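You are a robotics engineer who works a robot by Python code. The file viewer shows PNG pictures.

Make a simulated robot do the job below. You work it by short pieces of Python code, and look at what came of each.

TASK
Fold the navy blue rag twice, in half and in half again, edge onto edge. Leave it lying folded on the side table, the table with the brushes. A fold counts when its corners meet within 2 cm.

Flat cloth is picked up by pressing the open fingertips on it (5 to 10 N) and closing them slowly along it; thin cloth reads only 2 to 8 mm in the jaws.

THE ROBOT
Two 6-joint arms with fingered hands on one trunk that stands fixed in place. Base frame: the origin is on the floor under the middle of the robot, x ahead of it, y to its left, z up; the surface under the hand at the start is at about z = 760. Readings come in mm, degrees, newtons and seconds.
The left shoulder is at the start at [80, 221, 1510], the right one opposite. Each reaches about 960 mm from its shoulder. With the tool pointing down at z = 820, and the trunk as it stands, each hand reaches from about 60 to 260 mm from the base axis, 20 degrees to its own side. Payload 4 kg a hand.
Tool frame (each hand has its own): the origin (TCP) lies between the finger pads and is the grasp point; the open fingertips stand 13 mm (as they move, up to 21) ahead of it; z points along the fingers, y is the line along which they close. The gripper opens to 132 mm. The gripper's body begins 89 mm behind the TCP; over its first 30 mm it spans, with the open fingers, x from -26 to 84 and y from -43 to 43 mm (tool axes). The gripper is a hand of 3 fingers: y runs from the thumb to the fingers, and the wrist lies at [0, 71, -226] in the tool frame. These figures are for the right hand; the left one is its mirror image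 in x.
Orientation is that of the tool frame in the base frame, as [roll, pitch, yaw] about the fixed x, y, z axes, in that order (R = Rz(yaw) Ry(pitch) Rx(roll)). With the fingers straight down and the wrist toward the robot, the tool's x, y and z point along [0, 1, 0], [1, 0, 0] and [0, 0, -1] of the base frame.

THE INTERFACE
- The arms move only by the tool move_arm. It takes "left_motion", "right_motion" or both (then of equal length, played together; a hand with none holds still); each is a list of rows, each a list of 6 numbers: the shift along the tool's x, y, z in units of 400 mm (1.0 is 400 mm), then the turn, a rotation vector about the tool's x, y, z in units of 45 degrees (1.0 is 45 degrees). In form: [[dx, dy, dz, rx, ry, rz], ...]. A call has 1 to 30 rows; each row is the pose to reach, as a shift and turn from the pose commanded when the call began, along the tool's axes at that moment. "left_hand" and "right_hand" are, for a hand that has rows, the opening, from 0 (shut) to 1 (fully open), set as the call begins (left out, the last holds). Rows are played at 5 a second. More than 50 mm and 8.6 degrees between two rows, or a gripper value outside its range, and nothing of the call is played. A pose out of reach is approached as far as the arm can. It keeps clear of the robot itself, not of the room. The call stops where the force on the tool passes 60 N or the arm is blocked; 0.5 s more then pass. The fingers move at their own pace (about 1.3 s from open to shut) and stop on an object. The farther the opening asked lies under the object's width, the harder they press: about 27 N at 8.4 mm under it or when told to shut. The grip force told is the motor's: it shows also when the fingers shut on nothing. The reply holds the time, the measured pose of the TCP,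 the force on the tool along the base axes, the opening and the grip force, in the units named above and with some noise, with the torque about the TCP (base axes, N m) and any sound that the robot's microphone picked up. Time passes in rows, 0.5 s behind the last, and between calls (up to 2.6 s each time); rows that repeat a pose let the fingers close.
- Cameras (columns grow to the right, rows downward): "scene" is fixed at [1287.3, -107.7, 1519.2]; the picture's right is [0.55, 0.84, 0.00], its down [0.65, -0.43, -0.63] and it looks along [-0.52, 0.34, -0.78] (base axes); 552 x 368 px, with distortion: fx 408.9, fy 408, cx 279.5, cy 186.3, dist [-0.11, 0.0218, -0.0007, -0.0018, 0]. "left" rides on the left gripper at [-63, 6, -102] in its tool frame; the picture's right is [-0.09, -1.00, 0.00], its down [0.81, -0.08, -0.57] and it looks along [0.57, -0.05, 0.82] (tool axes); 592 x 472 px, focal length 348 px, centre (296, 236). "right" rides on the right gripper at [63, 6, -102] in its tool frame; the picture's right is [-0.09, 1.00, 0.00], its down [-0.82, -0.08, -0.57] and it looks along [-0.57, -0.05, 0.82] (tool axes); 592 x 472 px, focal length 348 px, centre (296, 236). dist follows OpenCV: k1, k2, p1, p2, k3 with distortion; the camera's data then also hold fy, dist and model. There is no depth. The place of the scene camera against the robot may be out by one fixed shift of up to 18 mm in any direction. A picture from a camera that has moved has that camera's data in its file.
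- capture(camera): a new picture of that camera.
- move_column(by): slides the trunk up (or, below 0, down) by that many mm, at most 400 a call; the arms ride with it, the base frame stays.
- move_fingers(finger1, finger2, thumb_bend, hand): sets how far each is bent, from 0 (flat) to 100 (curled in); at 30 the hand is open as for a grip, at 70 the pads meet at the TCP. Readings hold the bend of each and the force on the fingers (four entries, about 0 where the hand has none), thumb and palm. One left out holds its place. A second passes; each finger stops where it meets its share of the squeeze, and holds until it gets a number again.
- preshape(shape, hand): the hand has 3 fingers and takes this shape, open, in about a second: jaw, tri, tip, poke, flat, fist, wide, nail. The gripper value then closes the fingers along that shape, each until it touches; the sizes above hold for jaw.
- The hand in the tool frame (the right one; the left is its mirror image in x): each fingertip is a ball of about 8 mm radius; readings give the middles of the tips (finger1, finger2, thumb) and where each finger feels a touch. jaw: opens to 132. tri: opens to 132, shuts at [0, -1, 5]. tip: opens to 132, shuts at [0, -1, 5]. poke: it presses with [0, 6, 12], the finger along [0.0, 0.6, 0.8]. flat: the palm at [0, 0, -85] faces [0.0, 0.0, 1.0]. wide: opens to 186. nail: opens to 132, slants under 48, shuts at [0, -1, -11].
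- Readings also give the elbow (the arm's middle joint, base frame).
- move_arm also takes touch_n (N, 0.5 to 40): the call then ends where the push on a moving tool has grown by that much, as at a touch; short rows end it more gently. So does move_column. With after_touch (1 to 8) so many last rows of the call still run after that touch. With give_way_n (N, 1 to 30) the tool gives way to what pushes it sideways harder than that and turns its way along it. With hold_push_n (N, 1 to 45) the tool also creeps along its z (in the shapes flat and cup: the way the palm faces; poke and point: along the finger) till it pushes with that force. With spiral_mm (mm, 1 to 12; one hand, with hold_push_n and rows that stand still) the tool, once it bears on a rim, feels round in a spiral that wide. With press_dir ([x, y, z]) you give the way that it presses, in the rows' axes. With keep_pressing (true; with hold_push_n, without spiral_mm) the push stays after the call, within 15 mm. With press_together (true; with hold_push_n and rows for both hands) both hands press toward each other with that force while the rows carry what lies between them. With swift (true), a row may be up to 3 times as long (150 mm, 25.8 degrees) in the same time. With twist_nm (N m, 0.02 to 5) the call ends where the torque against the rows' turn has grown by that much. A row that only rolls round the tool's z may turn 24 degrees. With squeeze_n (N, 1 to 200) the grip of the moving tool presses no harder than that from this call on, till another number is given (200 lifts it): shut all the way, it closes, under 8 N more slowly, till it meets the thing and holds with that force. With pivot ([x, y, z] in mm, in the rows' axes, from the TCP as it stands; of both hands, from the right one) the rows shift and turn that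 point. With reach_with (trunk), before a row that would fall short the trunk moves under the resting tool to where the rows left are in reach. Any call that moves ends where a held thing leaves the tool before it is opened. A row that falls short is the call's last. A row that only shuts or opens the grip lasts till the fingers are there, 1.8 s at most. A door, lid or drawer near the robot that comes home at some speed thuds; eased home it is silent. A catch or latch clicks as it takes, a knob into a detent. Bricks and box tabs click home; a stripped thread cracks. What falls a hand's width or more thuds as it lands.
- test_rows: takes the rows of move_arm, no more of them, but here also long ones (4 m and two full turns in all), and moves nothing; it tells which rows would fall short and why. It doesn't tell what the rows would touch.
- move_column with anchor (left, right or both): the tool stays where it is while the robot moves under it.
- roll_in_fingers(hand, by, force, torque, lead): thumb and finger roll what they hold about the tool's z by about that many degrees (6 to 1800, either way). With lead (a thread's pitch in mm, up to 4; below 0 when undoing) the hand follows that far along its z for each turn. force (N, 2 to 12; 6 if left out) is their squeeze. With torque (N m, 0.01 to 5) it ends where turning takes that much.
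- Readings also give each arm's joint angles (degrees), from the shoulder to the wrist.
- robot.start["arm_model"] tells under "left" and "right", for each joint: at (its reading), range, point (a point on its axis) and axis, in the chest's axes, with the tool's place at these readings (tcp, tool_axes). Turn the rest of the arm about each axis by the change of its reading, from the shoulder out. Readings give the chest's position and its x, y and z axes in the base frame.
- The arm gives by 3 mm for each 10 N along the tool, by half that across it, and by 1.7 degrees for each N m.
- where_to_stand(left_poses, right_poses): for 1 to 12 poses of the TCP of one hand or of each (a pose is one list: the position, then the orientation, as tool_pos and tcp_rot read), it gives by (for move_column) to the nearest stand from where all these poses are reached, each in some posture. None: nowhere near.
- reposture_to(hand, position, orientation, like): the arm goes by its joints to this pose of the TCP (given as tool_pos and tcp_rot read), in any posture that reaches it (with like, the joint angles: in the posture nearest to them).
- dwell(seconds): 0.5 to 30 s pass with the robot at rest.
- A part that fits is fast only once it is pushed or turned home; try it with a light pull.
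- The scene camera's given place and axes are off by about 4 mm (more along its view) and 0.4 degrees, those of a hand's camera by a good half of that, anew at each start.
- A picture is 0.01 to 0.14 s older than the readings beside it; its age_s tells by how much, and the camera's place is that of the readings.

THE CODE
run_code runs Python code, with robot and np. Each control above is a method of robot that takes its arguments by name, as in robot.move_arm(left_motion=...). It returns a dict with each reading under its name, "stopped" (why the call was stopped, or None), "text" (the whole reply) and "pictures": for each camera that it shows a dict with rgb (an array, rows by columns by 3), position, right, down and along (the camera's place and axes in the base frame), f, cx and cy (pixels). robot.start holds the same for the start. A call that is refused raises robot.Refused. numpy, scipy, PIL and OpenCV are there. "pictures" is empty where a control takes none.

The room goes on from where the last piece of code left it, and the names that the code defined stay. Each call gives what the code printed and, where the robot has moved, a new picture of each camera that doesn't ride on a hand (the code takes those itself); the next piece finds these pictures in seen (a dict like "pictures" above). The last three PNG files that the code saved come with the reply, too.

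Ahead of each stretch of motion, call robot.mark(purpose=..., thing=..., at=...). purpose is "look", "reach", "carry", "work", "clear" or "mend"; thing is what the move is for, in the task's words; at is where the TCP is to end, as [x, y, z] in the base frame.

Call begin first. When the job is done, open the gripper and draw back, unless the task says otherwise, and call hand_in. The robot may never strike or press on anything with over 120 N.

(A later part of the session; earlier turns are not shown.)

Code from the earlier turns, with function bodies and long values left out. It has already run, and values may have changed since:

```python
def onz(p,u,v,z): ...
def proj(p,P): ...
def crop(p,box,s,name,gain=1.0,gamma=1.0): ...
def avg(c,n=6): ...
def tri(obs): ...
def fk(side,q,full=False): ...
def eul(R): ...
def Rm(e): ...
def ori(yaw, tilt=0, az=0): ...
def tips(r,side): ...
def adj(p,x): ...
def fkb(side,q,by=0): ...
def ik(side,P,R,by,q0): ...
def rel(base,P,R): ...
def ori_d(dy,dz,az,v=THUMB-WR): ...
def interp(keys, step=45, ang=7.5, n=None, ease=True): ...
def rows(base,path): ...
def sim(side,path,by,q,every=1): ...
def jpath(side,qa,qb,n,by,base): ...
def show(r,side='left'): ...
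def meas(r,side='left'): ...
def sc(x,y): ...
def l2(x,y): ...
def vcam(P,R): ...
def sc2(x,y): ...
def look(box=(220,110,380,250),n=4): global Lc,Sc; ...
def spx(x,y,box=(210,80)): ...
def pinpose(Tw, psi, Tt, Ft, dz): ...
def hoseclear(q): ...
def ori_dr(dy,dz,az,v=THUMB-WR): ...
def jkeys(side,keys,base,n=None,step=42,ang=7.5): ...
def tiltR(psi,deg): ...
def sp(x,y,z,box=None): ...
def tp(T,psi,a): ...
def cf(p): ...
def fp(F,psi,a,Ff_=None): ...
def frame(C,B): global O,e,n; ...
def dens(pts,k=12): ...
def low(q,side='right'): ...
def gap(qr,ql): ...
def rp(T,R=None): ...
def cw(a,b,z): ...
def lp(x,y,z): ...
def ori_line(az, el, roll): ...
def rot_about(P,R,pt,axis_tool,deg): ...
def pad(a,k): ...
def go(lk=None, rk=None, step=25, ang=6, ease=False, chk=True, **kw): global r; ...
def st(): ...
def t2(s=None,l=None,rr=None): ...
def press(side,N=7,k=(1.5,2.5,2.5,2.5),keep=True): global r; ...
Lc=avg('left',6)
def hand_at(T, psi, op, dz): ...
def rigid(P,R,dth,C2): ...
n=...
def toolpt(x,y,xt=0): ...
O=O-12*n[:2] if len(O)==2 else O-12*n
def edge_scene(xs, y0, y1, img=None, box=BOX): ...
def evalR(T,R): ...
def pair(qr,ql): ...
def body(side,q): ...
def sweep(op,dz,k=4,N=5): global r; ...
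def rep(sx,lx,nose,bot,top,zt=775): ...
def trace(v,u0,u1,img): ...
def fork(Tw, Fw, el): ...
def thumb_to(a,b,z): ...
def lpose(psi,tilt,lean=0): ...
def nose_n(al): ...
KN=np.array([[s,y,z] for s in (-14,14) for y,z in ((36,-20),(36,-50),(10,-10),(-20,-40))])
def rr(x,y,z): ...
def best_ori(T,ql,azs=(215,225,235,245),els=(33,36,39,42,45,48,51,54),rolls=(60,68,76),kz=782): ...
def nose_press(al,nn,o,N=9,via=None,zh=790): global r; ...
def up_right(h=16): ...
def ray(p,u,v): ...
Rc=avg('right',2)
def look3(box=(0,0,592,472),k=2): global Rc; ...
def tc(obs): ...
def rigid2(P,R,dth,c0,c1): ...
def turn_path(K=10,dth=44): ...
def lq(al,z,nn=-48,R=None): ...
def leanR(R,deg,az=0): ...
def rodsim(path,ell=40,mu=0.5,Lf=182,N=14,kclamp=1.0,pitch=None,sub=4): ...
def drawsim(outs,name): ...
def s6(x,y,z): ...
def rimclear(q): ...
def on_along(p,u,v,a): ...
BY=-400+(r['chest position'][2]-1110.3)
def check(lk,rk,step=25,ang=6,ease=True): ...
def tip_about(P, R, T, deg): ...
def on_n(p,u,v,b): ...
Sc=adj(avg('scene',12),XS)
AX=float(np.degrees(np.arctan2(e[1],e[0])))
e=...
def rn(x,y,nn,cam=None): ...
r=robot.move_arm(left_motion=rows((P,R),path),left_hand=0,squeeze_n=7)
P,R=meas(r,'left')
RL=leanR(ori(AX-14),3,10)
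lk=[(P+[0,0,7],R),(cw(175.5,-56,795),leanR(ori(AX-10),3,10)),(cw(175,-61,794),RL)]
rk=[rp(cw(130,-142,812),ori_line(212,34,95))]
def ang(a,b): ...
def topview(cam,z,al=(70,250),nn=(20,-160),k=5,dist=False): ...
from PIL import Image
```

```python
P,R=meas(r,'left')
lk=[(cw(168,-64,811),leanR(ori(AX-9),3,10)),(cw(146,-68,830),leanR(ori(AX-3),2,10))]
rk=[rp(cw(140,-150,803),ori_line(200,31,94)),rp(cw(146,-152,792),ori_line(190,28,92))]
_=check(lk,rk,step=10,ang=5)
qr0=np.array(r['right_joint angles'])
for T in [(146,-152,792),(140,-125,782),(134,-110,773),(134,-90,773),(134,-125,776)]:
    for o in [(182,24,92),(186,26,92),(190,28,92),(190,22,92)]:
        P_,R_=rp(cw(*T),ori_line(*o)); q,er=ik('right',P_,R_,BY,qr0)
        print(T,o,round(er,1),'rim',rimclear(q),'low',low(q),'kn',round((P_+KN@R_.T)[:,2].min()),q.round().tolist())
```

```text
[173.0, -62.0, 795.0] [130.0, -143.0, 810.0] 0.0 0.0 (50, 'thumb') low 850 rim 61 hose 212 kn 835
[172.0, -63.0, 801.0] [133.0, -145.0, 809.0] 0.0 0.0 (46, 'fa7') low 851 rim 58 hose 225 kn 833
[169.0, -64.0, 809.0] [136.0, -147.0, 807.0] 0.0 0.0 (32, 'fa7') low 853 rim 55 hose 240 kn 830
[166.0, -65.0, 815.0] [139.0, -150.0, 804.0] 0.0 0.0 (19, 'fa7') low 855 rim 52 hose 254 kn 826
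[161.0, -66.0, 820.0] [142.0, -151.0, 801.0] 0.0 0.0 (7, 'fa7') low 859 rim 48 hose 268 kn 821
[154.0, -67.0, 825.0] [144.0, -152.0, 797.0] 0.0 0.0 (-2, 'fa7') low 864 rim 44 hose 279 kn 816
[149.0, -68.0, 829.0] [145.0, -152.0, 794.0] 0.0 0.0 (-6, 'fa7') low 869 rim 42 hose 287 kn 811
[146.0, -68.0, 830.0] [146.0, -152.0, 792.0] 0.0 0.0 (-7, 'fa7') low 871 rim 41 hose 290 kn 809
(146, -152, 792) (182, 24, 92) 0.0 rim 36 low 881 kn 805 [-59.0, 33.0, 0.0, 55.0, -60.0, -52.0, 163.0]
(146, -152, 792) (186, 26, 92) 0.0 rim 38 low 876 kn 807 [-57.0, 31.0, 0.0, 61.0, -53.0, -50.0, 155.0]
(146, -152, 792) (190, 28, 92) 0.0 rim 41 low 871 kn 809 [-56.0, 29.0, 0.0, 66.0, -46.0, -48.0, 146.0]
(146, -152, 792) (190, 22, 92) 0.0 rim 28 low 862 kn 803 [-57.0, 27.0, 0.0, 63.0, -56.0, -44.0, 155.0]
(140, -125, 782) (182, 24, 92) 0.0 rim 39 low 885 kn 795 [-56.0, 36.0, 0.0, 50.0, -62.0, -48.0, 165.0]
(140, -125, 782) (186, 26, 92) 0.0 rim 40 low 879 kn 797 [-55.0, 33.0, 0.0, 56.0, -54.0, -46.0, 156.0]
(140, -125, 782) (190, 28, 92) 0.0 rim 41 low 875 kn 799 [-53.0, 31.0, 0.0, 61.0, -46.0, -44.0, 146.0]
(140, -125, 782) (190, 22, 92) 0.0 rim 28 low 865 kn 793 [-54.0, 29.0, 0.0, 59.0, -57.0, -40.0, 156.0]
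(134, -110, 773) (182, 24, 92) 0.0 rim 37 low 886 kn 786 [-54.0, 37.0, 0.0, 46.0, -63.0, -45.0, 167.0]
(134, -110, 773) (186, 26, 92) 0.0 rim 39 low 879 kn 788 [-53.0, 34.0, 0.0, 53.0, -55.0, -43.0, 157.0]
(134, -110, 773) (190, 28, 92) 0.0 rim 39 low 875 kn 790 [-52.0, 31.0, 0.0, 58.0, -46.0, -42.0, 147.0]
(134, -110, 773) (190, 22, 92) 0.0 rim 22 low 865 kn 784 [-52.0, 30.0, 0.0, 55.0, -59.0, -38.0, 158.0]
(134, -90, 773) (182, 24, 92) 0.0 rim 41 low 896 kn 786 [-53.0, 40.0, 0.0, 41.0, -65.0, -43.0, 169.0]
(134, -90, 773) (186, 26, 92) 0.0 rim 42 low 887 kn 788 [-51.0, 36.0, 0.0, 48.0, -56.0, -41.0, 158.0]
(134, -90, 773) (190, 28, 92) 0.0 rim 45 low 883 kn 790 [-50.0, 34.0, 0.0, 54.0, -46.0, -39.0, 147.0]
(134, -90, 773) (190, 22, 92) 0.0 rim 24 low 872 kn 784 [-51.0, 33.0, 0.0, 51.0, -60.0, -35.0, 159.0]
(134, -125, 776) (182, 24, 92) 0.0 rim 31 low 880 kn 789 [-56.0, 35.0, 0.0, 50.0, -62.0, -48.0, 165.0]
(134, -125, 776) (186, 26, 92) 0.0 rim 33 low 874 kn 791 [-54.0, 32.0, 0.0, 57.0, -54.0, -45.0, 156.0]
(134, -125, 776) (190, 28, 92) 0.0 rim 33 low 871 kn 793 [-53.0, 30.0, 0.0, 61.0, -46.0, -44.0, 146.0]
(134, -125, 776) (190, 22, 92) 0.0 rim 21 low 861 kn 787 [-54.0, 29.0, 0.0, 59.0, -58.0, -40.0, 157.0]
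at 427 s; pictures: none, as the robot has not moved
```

```python
ql0=np.array(r['left_joint angles']); qr0=np.array(r['right_joint angles'])
res=[]
for dpsi in (-3,4):
  for lean,laz in ((2,10),(8,-90),(8,-60),(14,-80)):
    RLl=leanR(ori(AX+dpsi),lean,laz); ql,el_=ik('left',cw(146,-68,830),RLl,BY,ql0)
    for o in [(192,23,92),(197,24,92),(202,25,92),(207,27,92),(212,30,92)]:
        g=[];rc=[];er=[el_]
        for T in [(146,-150,790),(134,-110,773)]:
            P_,R_=rp(cw(*T),ori_line(*o)); q,e_=ik('right',P_,R_,BY,qr0); g.append(gap(q,ql)); rc.append(rimclear(q)); er.append(e_)
        print(dpsi,lean,laz,o,'err',round(max(er),1),'gap',g,'rim',rc)
```

```text
-3 2 10 (192, 23, 92) err 0.0 gap [17, 46] rim [27, 24]
-3 2 10 (197, 24, 92) err 0.0 gap [23, 49] rim [26, 25]
-3 2 10 (202, 25, 92) err 0.0 gap [32, 49] rim [26, 23]
-3 2 10 (207, 27, 92) err 0.0 gap [40, 49] rim [29, 25]
-3 2 10 (212, 30, 92) err 0.0 gap [48, 49] rim [35, 30]
-3 8 -90 (192, 23, 92) err 0.0 gap [40, 47] rim [27, 24]
-3 8 -90 (197, 24, 92) err 0.0 gap [47, 47] rim [26, 25]
-3 8 -90 (202, 25, 92) err 0.0 gap [55, 47] rim [26, 23]
-3 8 -90 (207, 27, 92) err 0.0 gap [62, 47] rim [29, 25]
-3 8 -90 (212, 30, 92) err 0.0 gap [64, 47] rim [35, 30]
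-3 8 -60 (192, 23, 92) err 0.0 gap [21, 48] rim [27, 24]
-3 8 -60 (197, 24, 92) err 0.0 gap [29, 48] rim [26, 25]
-3 8 -60 (202, 25, 92) err 0.0 gap [39, 48] rim [26, 23]
-3 8 -60 (207, 27, 92) err 0.0 gap [49, 48] rim [29, 25]
-3 8 -60 (212, 30, 92) err 0.0 gap [58, 48] rim [35, 30]
-3 14 -80 (192, 23, 92) err 0.0 gap [40, 45] rim [27, 24]
-3 14 -80 (197, 24, 92) err 0.0 gap [48, 45] rim [26, 25]
-3 14 -80 (202, 25, 92) err 0.0 gap [58, 45] rim [26, 23]
-3 14 -80 (207, 27, 92) err 0.0 gap [63, 45] rim [29, 25]
-3 14 -80 (212, 30, 92) err 0.0 gap [63, 45] rim [35, 30]
4 2 10 (192, 23, 92) err 0.0 gap [9, 40] rim [27, 24]
4 2 10 (197, 24, 92) err 0.0 gap [16, 49] rim [26, 25]
4 2 10 (202, 25, 92) err 0.0 gap [26, 49] rim [26, 23]
4 2 10 (207, 27, 92) err 0.0 gap [36, 49] rim [29, 25]
4 2 10 (212, 30, 92) err 0.0 gap [45, 49] rim [35, 30]
4 8 -90 (192, 23, 92) err 0.0 gap [30, 45] rim [27, 24]
4 8 -90 (197, 24, 92) err 0.0 gap [37, 45] rim [26, 25]
4 8 -90 (202, 25, 92) err 0.0 gap [47, 45] rim [26, 23]
4 8 -90 (207, 27, 92) err 0.0 gap [55, 45] rim [29, 25]
4 8 -90 (212, 30, 92) err 0.0 gap [60, 45] rim [35, 30]
4 8 -60 (192, 23, 92) err 0.0 gap [13, 45] rim [27, 24]
4 8 -60 (197, 24, 92) err 0.0 gap [22, 46] rim [26, 25]
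4 8 -60 (202, 25, 92) err 0.0 gap [34, 46] rim [26, 23]
4 8 -60 (207, 27, 92) err 0.0 gap [45, 46] rim [29, 25]
4 8 -60 (212, 30, 92) err 0.0 gap [55, 46] rim [35, 30]
4 14 -80 (192, 23, 92) err 0.0 gap [30, 43] rim [27, 24]
4 14 -80 (197, 24, 92) err 0.0 gap [39, 43] rim [26, 25]
4 14 -80 (202, 25, 92) err 0.0 gap [51, 43] rim [26, 23]
4 14 -80 (207, 27, 92) err 0.0 gap [59, 43] rim [29, 25]
4 14 -80 (212, 30, 92) err 0.0 gap [59, 43] rim [35, 30]
at 427 s; pictures: none, as the robot has not moved
```

```python
lk=[(cw(168,-64,811),leanR(ori(AX-9),3,-50)),(cw(146,-68,830),leanR(ori(AX-1),7,-90))]
rk=[rp(cw(138,-151,803),ori_line(202,28,94)),rp(cw(146,-156,792),ori_line(193,23,92))]
robot.mark(purpose="mend",thing="navy blue rag",at=[float(v) for v in lk[-1][0]])
go(lk=lk,rk=rk,step=10,ang=5,ease=True)
look3()
```

```text
rows 8 err 0.0 gap 35.0 hose 212.0 low 848.0
t 429.0 None L [[156.9, -57.8, 823.9], [157.6, -80.9, 823.3], [139.4, -69.9, 825.9]] [-0.7, -0.9, 0.5] R thumb [146.9, -156.5, 791.1] [-1.0, -0.1, 1.0]
at 429 s; pictures: scene, b.png, c.png, a.png
```

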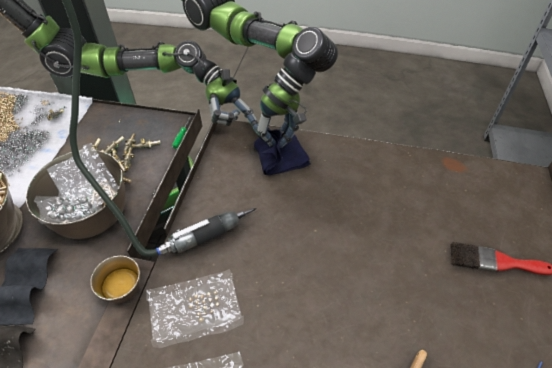

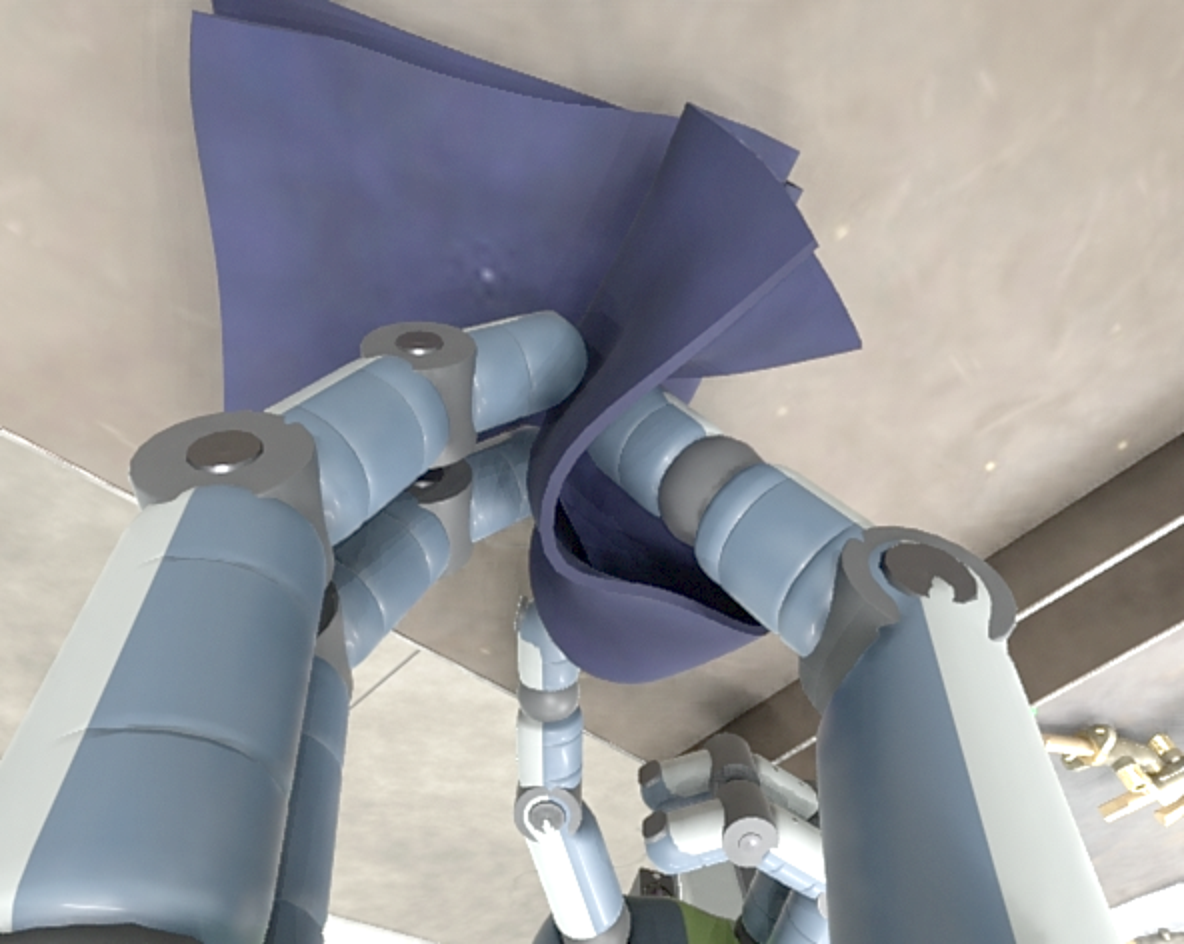

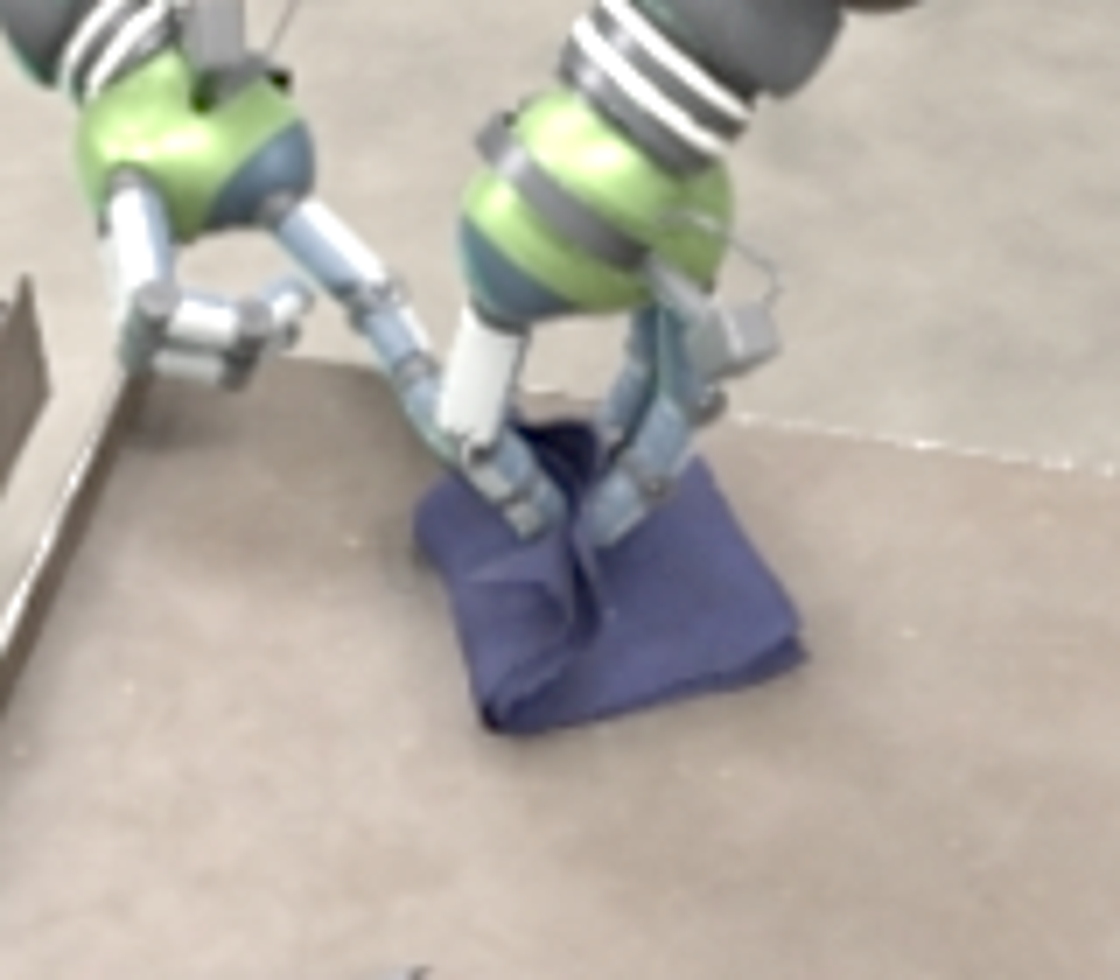

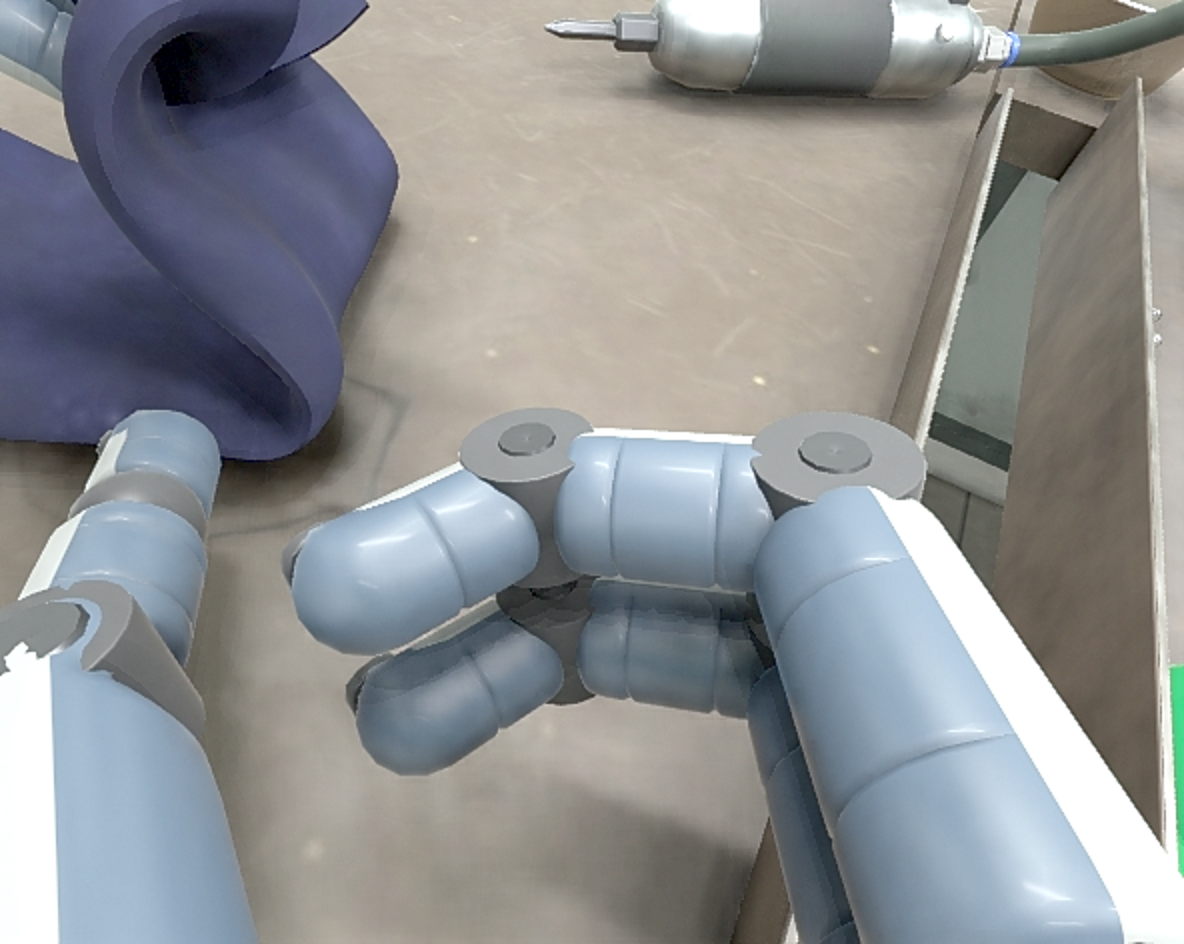

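```python
print('A',t2(s=(801,626),l=(193,12)),'B',cf(sp(808,656,772)))
print('outer nose',t2(s=(482,712),l=(802,190)),t2(l=(802,190),rr=(398,175)),'inner',t2(s=(505,722),l=(799,152)))
print('hem nose',t2(s=(415,525),rr=(342,385)))
print('C',t2(l=(861,346),rr=(368,5)))
for z in (768,772,778): print(z,'NL',cf(sp(697,455,z)),'hem',[rr(*p,z).tolist() for p in [(0,440),(95,444),(230,459),(290,455)]],'inner kink',rr(303,420,z))
for p in [(335,400),(300,395),(230,325),(170,275),(110,215),(68,130)]:
    print(p,[rn(*p,nn).tolist() for nn in (-130,-122)])
crop(Rc,(0,0,240,290),4,'a.png',1.9,0.5)
Image.fromarray(topview(Lc,774)).save('b.png'); Image.fromarray(topview(Sc,774,dist=True)).save('c.png')
```

```text
A ([212.9, -13.6, 781.3], 0.2) B [212.2  -7.3 772. ]
outer nose ([96.7, -36.6, 779.1], 1.4) ([97.9, -38.3, 777.6], 2.6) inner ([100.5, -28.3, 780.5], 2.2)
hem nose ([120.3, -127.0, 778.3], 1.0)
C ([103.1, -51.4, 829.1], 2.0)
768 NL [ 233.  -117.1  768. ] hem [[192.8, -124.5, 768.0], [174.4, -128.2, 768.0], [147.0, -136.4, 768.0], [134.5, -137.1, 768.0]] inner kink [ 131.5 -127.   768. ]
772 NL [ 230.7 -113.6  772. ] hem [[190.4, -128.1, 772.0], [172.6, -131.7, 772.0], [146.0, -139.7, 772.0], [133.8, -140.3, 772.0]] inner kink [ 130.9 -130.5  772. ]
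778 NL [ 227.3 -108.3  778. ] hem [[186.7, -133.5, 778.0], [169.7, -136.9, 778.0], [144.4, -144.5, 778.0], [132.8, -145.1, 778.0]] inner kink [ 129.9 -135.7  778. ]
(335, 400) [[123.1, -130.0, 777.3], [123.9, -122.0, 768.5]]
(300, 395) [[130.1, -130.0, 779.9], [131.4, -122.0, 771.4]]
(230, 325) [[139.1, -130.0, 801.2], [141.1, -122.0, 794.2]]
(170, 275) [[145.8, -130.0, 813.5], [148.3, -122.0, 807.3]]
(110, 215) [[150.9, -130.0, 825.7], [153.6, -122.0, 820.4]]
(68, 130) [[151.2, -130.0, 839.8], [154.0, -122.0, 835.4]]
at 429 s; pictures: a.png, b.png, c.png
```

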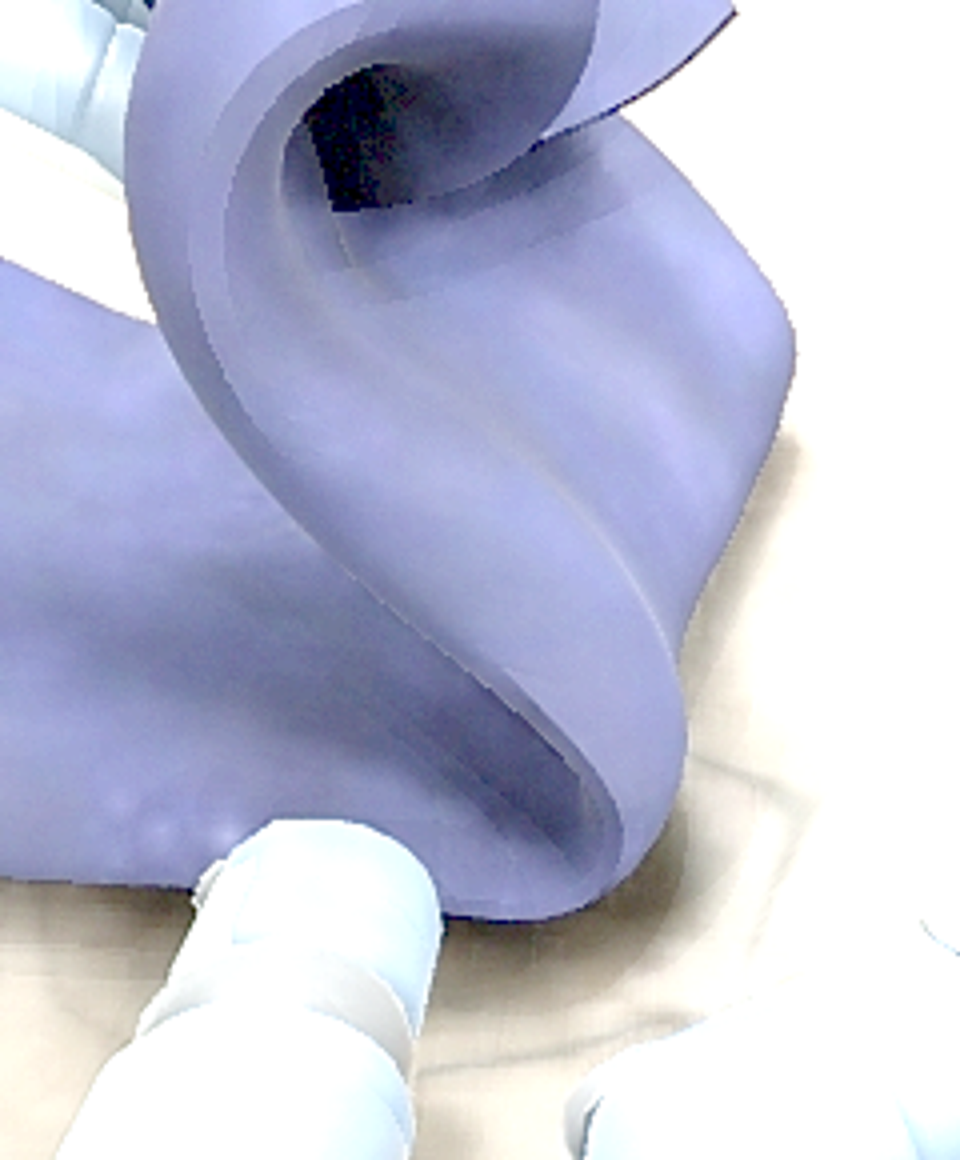

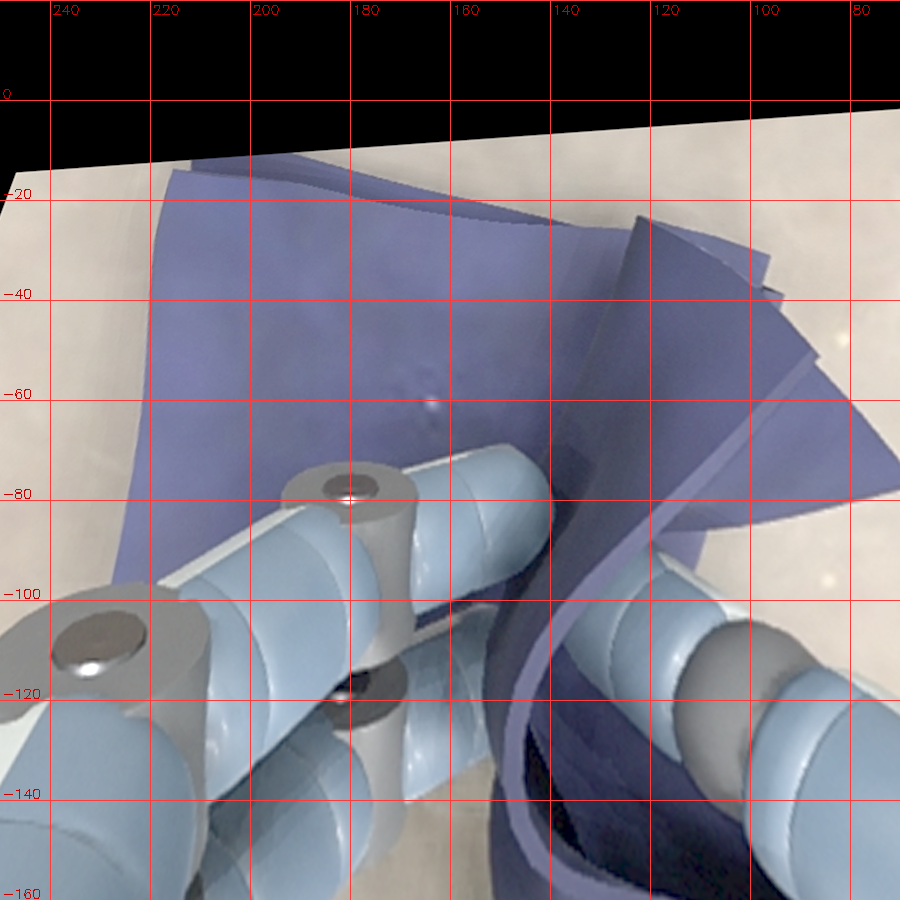

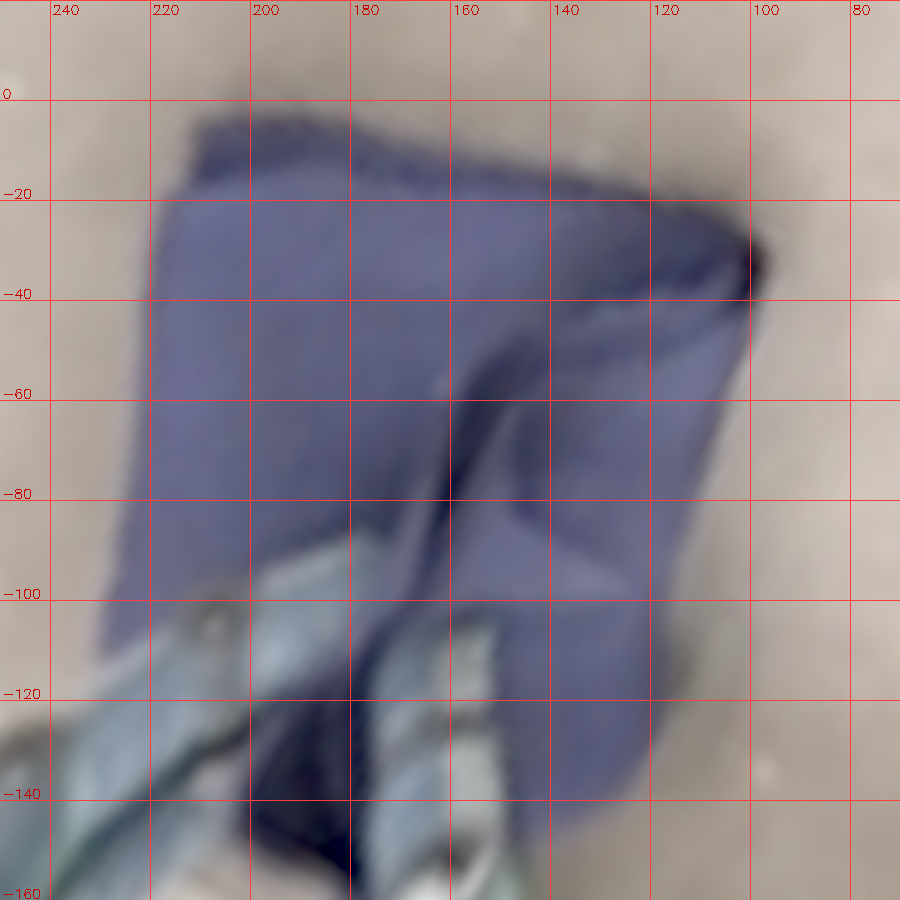

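```python
RL=leanR(ori(AX-4),3,-30)
lk=[(cw(164,-68.5,815),leanR(ori(AX-3),5,-70)),(cw(174,-68.5,796),RL)]
robot.mark(purpose="work",thing="navy blue rag",at=[float(v) for v in lk[-1][0]])
go(lk=lk,step=8,ang=5,ease=True)
look3()
```

```text
rows 8 err 0.0 gap 34.0 hose 299.0 low 856.0
t 431.0 None L [[180.7, -55.0, 792.1], [182.6, -78.0, 790.4], [163.7, -67.9, 791.8]] [0.3, -0.8, 0.7] R thumb [146.7, -156.5, 790.8] [0.8, 0.6, 0.3]
at 431 s; pictures: scene, b.png, c.png, a.png
```

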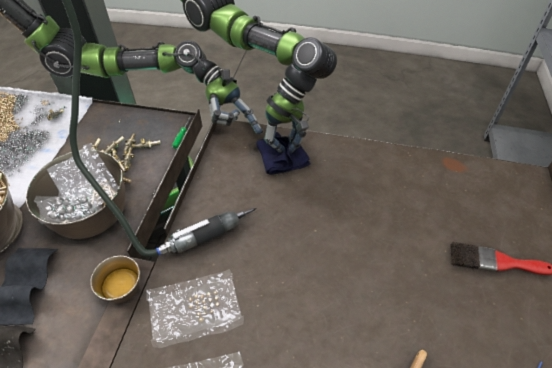

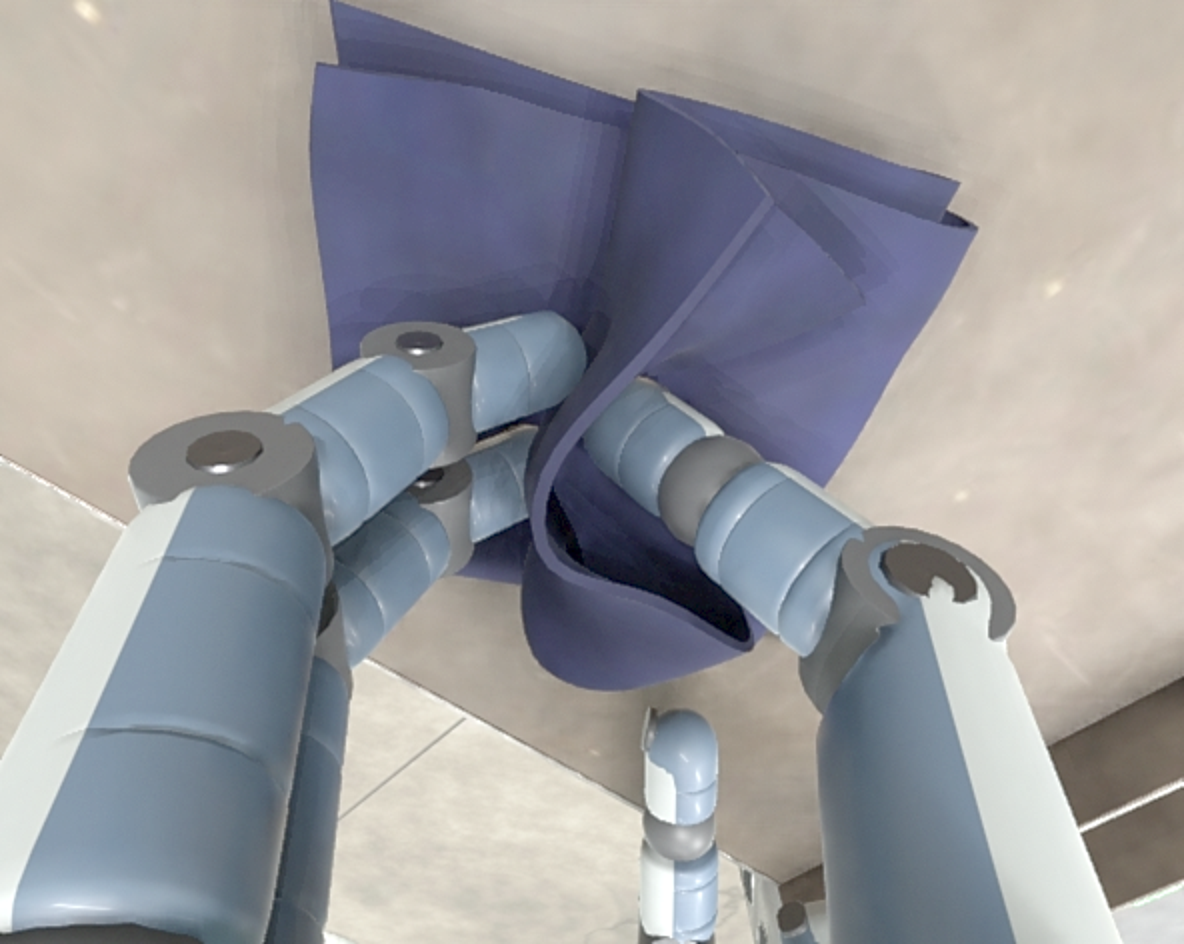

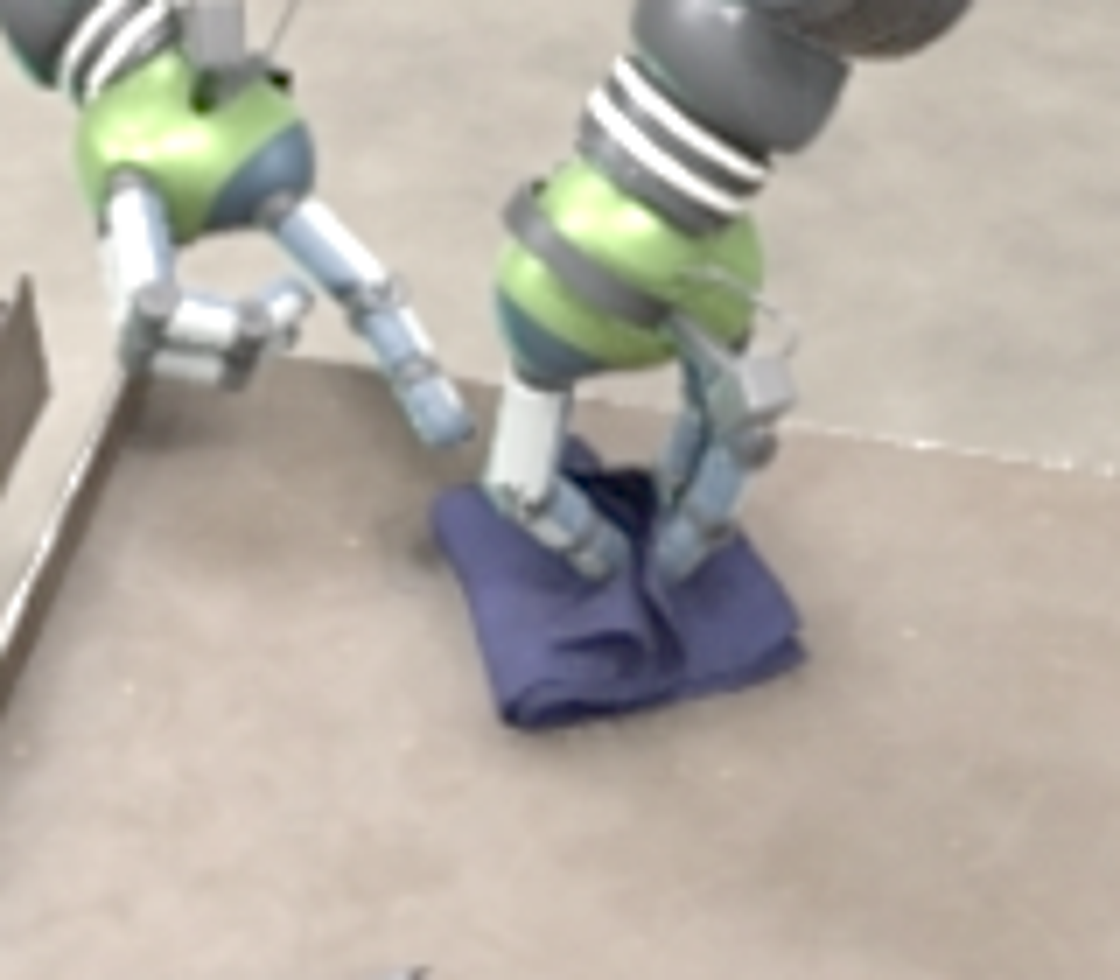

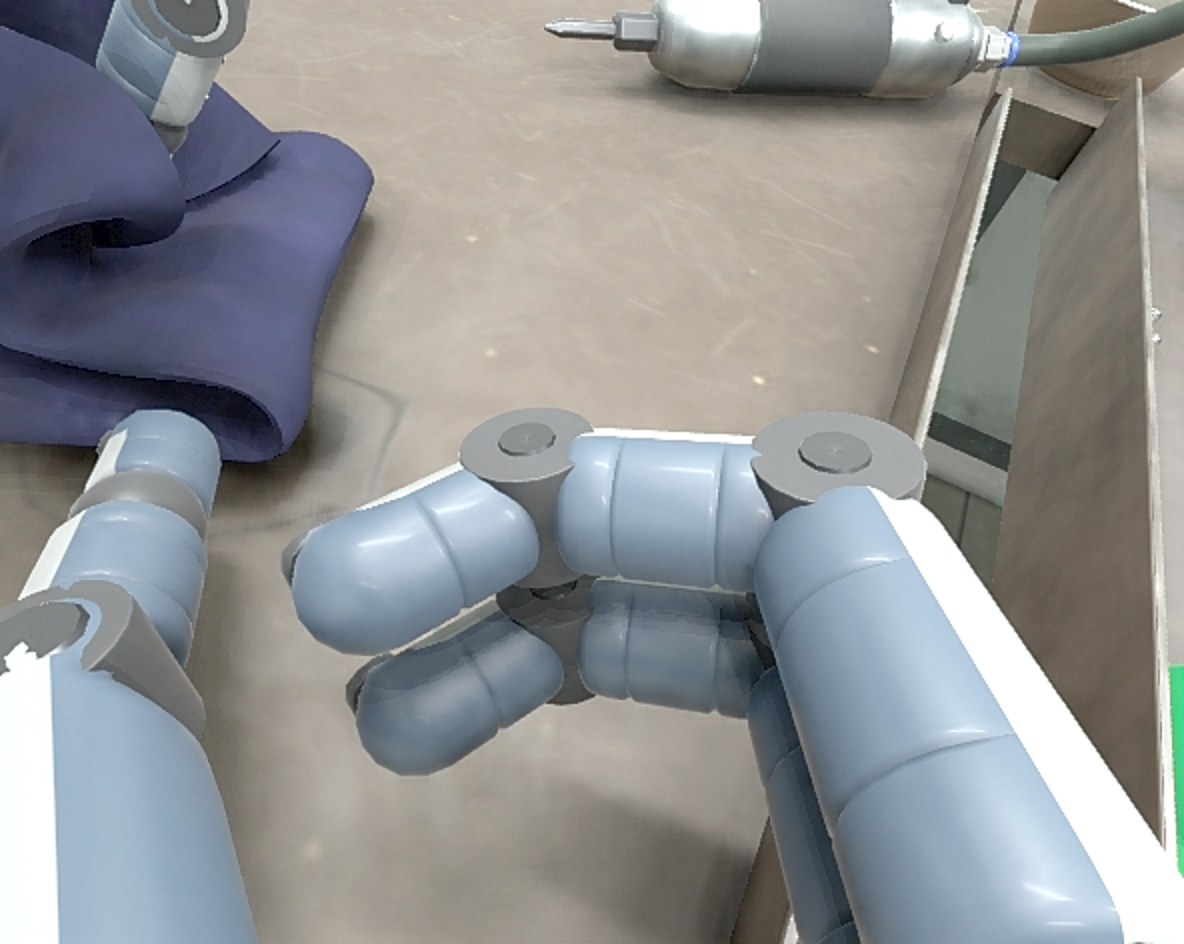

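```python
print('B',t2(s=(807,656),l=(330,1)),'A',t2(s=(803,628),l=(316,63)))
print('outer nose',t2(s=(503,712),l=(977,229)),t2(l=(977,229),rr=(373,180)),'inner',t2(s=(530,720),l=(959,183)))
print('turn',t2(s=(678,688),l=(638,91)))
print('hem nose',t2(s=(431,520),rr=(305,415)))
print('C',t2(l=(865,302),rr=(280,138)))
for z in (768,772,778,784): print(z,'hem base',[rr(*p,z).tolist() for p in [(0,443),(95,446),(250,461)]],[lp(*p,z).tolist() for p in [(460,576),(520,583)]],'flap',[rr(*p,z).tolist() for p in [(0,347),(100,375),(200,385),(275,420)]])
crop(Rc,(0,0,240,290),4,'a.png',1.9,0.5)
Image.fromarray(topview(Lc,774)).save('b.png'); Image.fromarray(topview(Sc,774,dist=True)).save('c.png')
```

```text
B ([211.6, -6.2, 773.5], 0.5) A ([213.9, -14.1, 779.1], 0.0)
outer nose ([104.2, -35.4, 776.1], 1.5) ([105.6, -37.3, 775.5], 2.4) inner ([110.2, -27.7, 776.4], 1.8)
turn ([164.6, -16.9, 771.9], 0.1)
hem nose ([128.8, -130.8, 773.5], 1.2)
C ([129.4, -45.3, 792.6], 1.8)
768 hem base [[192.4, -125.5, 768.0], [174.1, -128.9, 768.0], [142.7, -137.7, 768.0]] [[202.1, -124.3, 768.0], [187.3, -126.6, 768.0]] flap [[197.8, -95.4, 768.0], [175.7, -107.1, 768.0], [154.1, -112.9, 768.0], [137.4, -126.2, 768.0]]
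772 hem base [[190.0, -129.0, 772.0], [172.3, -132.3, 772.0], [141.8, -140.9, 772.0]] [[201.4, -120.9, 772.0], [187.0, -123.1, 772.0]] flap [[195.2, -99.9, 772.0], [173.8, -111.2, 772.0], [152.8, -116.9, 772.0], [136.6, -129.8, 772.0]]
778 hem base [[186.3, -134.4, 778.0], [169.4, -137.5, 778.0], [140.3, -145.7, 778.0]] [[200.2, -115.7, 778.0], [186.4, -117.8, 778.0]] flap [[191.3, -106.5, 778.0], [170.9, -117.4, 778.0], [150.9, -122.8, 778.0], [135.5, -135.0, 778.0]]
784 hem base [[182.7, -139.7, 784.0], [166.6, -142.7, 784.0], [138.9, -150.4, 784.0]] [[199.0, -110.6, 784.0], [185.9, -112.6, 784.0]] flap [[187.4, -113.2, 784.0], [168.0, -123.5, 784.0], [148.9, -128.6, 784.0], [134.3, -140.3, 784.0]]
at 431 s; pictures: a.png, b.png, c.png
```

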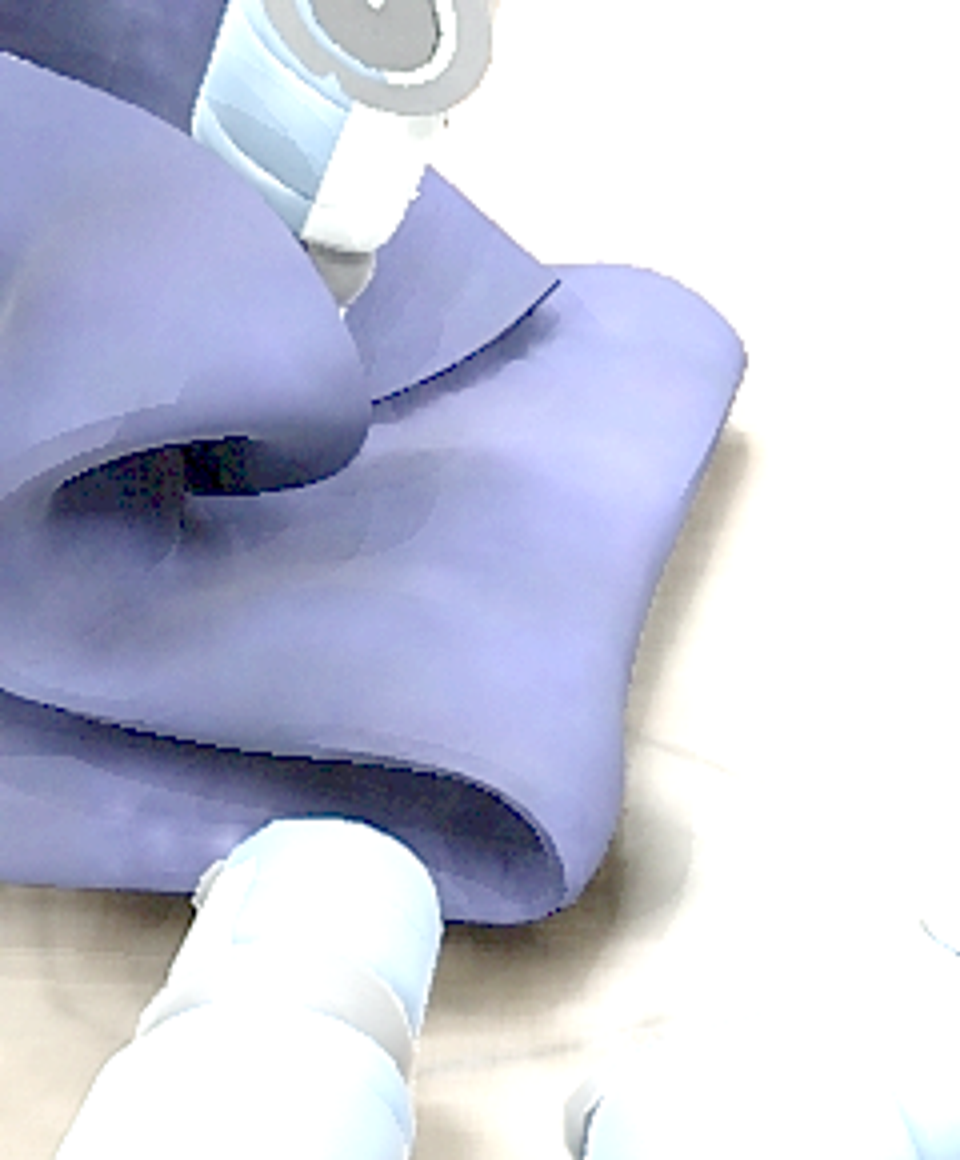

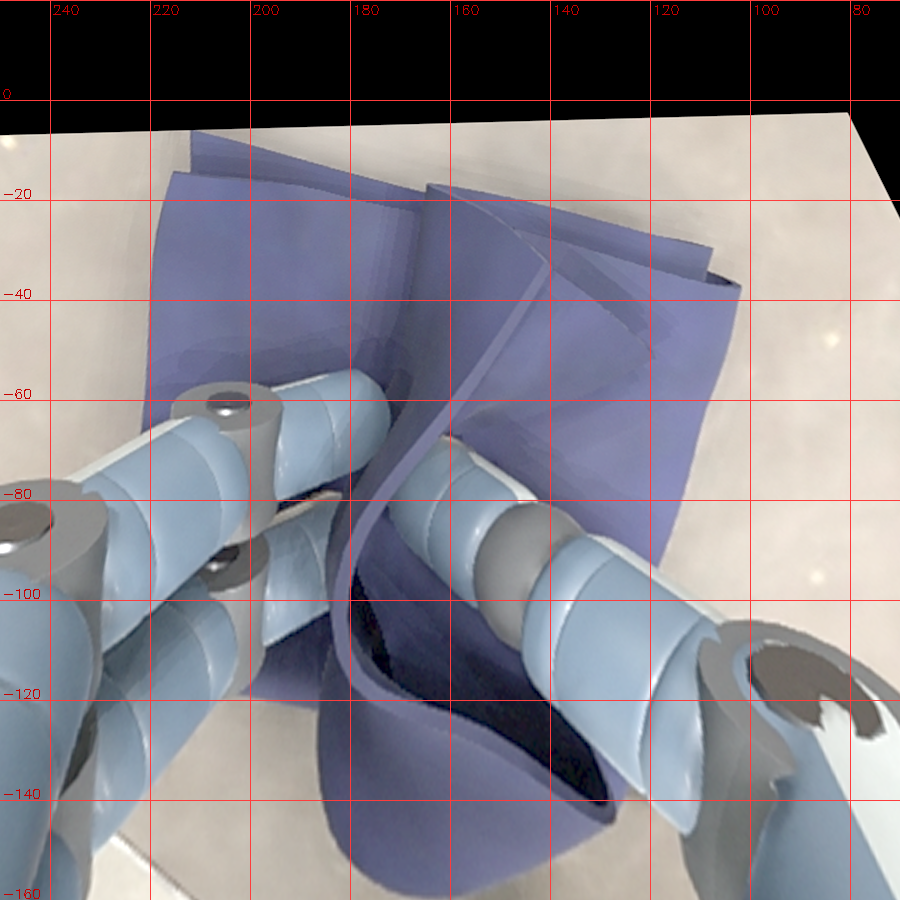

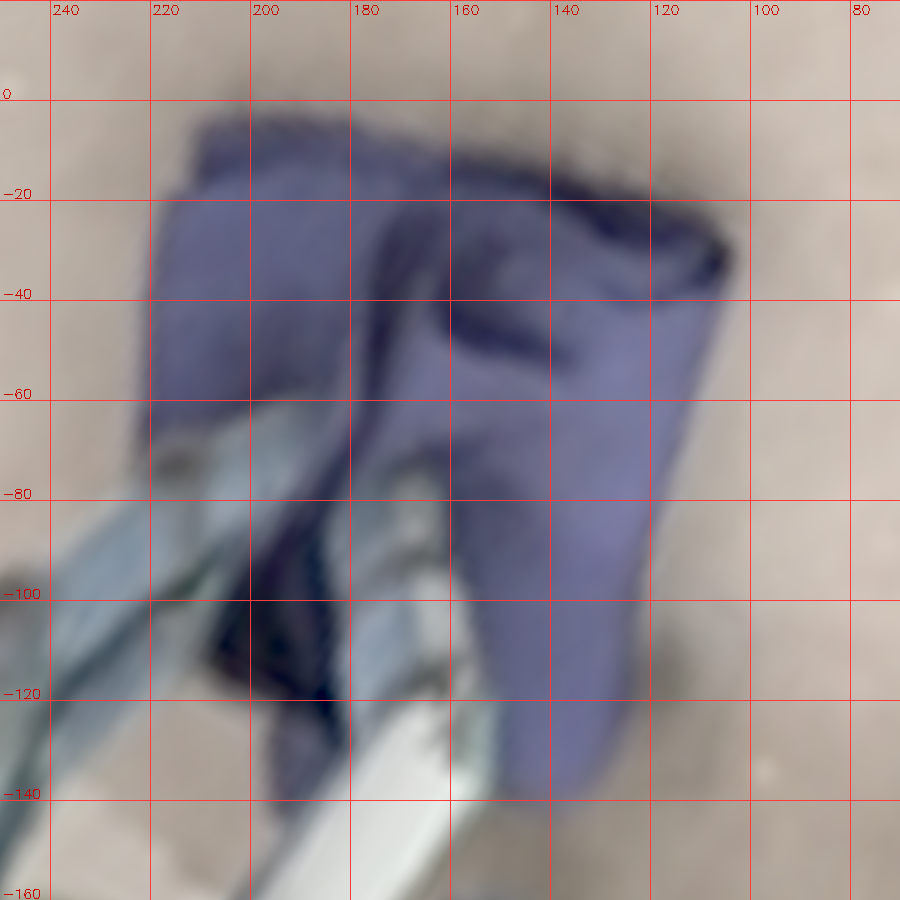

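```python
RL=leanR(ori(AX),3,-30)
lk=[(cw(175,-69.8,787.5),RL)]
robot.mark(purpose="work",thing="navy blue rag",at=[float(v) for v in cw(175,-69.8,784)])
go(lk=lk,step=4,ang=3,ease=True)
press('left',6,k=(1.5,3,3.5,3.5),keep=True)
look3()
ql=np.array(r['left_joint angles']); qr0=np.array(r['right_joint angles'])
for al,nn in [(142,-122),(138,-105),(134,-90),(130,-75),(124,-58),(119,-42)]:
    res=[]
    for az in (195,205,215,225,235,245):
        for el in (25,32,40,48):
            for roll in (75,92,110):
                P_,R_=rp(cw(al,nn,779),ori_line(az,el,roll))
                q,er=ik('right',P_,R_,BY,qr0)
                if er<1:
                    kn=(P_+KN@R_.T)[:,2].min()
                    res.append((min(gap(q,ql),rimclear(q)-5,hoseclear(q)[0]-15,kn-772),az,el,roll,gap(q,ql),rimclear(q),hoseclear(q)[0],round(kn)))
    res.sort(reverse=True); print(al,nn,[tuple(round(v) for v in x) for x in res[:4]], [tuple(round(v) for v in x) for x in res if x[1:4] in ((215,40,92),(225,40,92))])
```

```text
rows 5 err 0.0 gap 28.0 hose 298.0 low 856.0
t 432.4 None L [[184.7, -58.7, 782.1], [185.1, -81.7, 780.6], [166.9, -70.5, 781.9]] [-0.2, 0.2, 1.3] R thumb [146.7, -156.5, 790.9] [-0.5, -0.1, 0.4]
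t 433.4 None L [[185.3, -57.9, 780.0], [185.8, -80.9, 778.5], [167.6, -69.8, 779.8]] [0.1, 0.6, 4.0] R thumb [146.6, -156.7, 790.9] [0.3, -0.3, 0.5]
142 -122 [(30, 245, 40, 92, 30, 60, 108, 807), (30, 245, 32, 110, 30, 42, 111, 810), (30, 235, 40, 110, 30, 58, 135, 818), (30, 235, 40, 92, 30, 57, 135, 807)] [(30, 225, 40, 92, 30, 56, 164, 807), (30, 215, 40, 92, 30, 57, 191, 807)]
138 -105 [(13, 245, 48, 110, 13, 85, 100, 825), (13, 245, 48, 92, 13, 84, 100, 814), (13, 245, 48, 75, 13, 84, 100, 801), (13, 245, 40, 110, 13, 66, 97, 818)] [(13, 225, 40, 92, 13, 61, 152, 807), (13, 215, 40, 92, 13, 62, 180, 807)]
134 -90 [(-1, 245, 48, 110, -1, 90, 89, 825), (-1, 245, 48, 92, -1, 89, 89, 814), (-1, 245, 48, 75, -1, 88, 89, 801), (-1, 245, 40, 110, -1, 71, 87, 818)] [(-1, 225, 40, 92, -1, 66, 141, 807), (-1, 215, 40, 92, -1, 66, 169, 807)]
130 -75 [(-8, 245, 48, 110, -8, 95, 78, 825), (-8, 245, 48, 92, -8, 94, 78, 814), (-8, 245, 48, 75, -8, 93, 78, 801), (-8, 245, 40, 110, -8, 76, 78, 818)] [(-8, 225, 40, 92, -8, 71, 131, 807), (-8, 215, 40, 92, -8, 71, 159, 807)]
124 -58 [(3, 245, 48, 110, 3, 100, 65, 825), (3, 245, 48, 92, 3, 99, 65, 814), (3, 245, 48, 75, 3, 98, 65, 801), (3, 245, 40, 110, 3, 81, 65, 818)] [(3, 225, 40, 92, 3, 75, 118, 807), (3, 215, 40, 92, 3, 76, 146, 807)]
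119 -42 [(18, 245, 48, 110, 18, 105, 53, 825), (18, 245, 48, 92, 18, 104, 53, 814), (18, 245, 40, 110, 18, 87, 52, 818), (18, 245, 40, 92, 18, 86, 52, 807)] [(13, 225, 40, 92, 13, 81, 108, 807), (8, 215, 40, 92, 8, 81, 136, 807)]
at 433 s; pictures: scene, b.png, c.png, a.png
```

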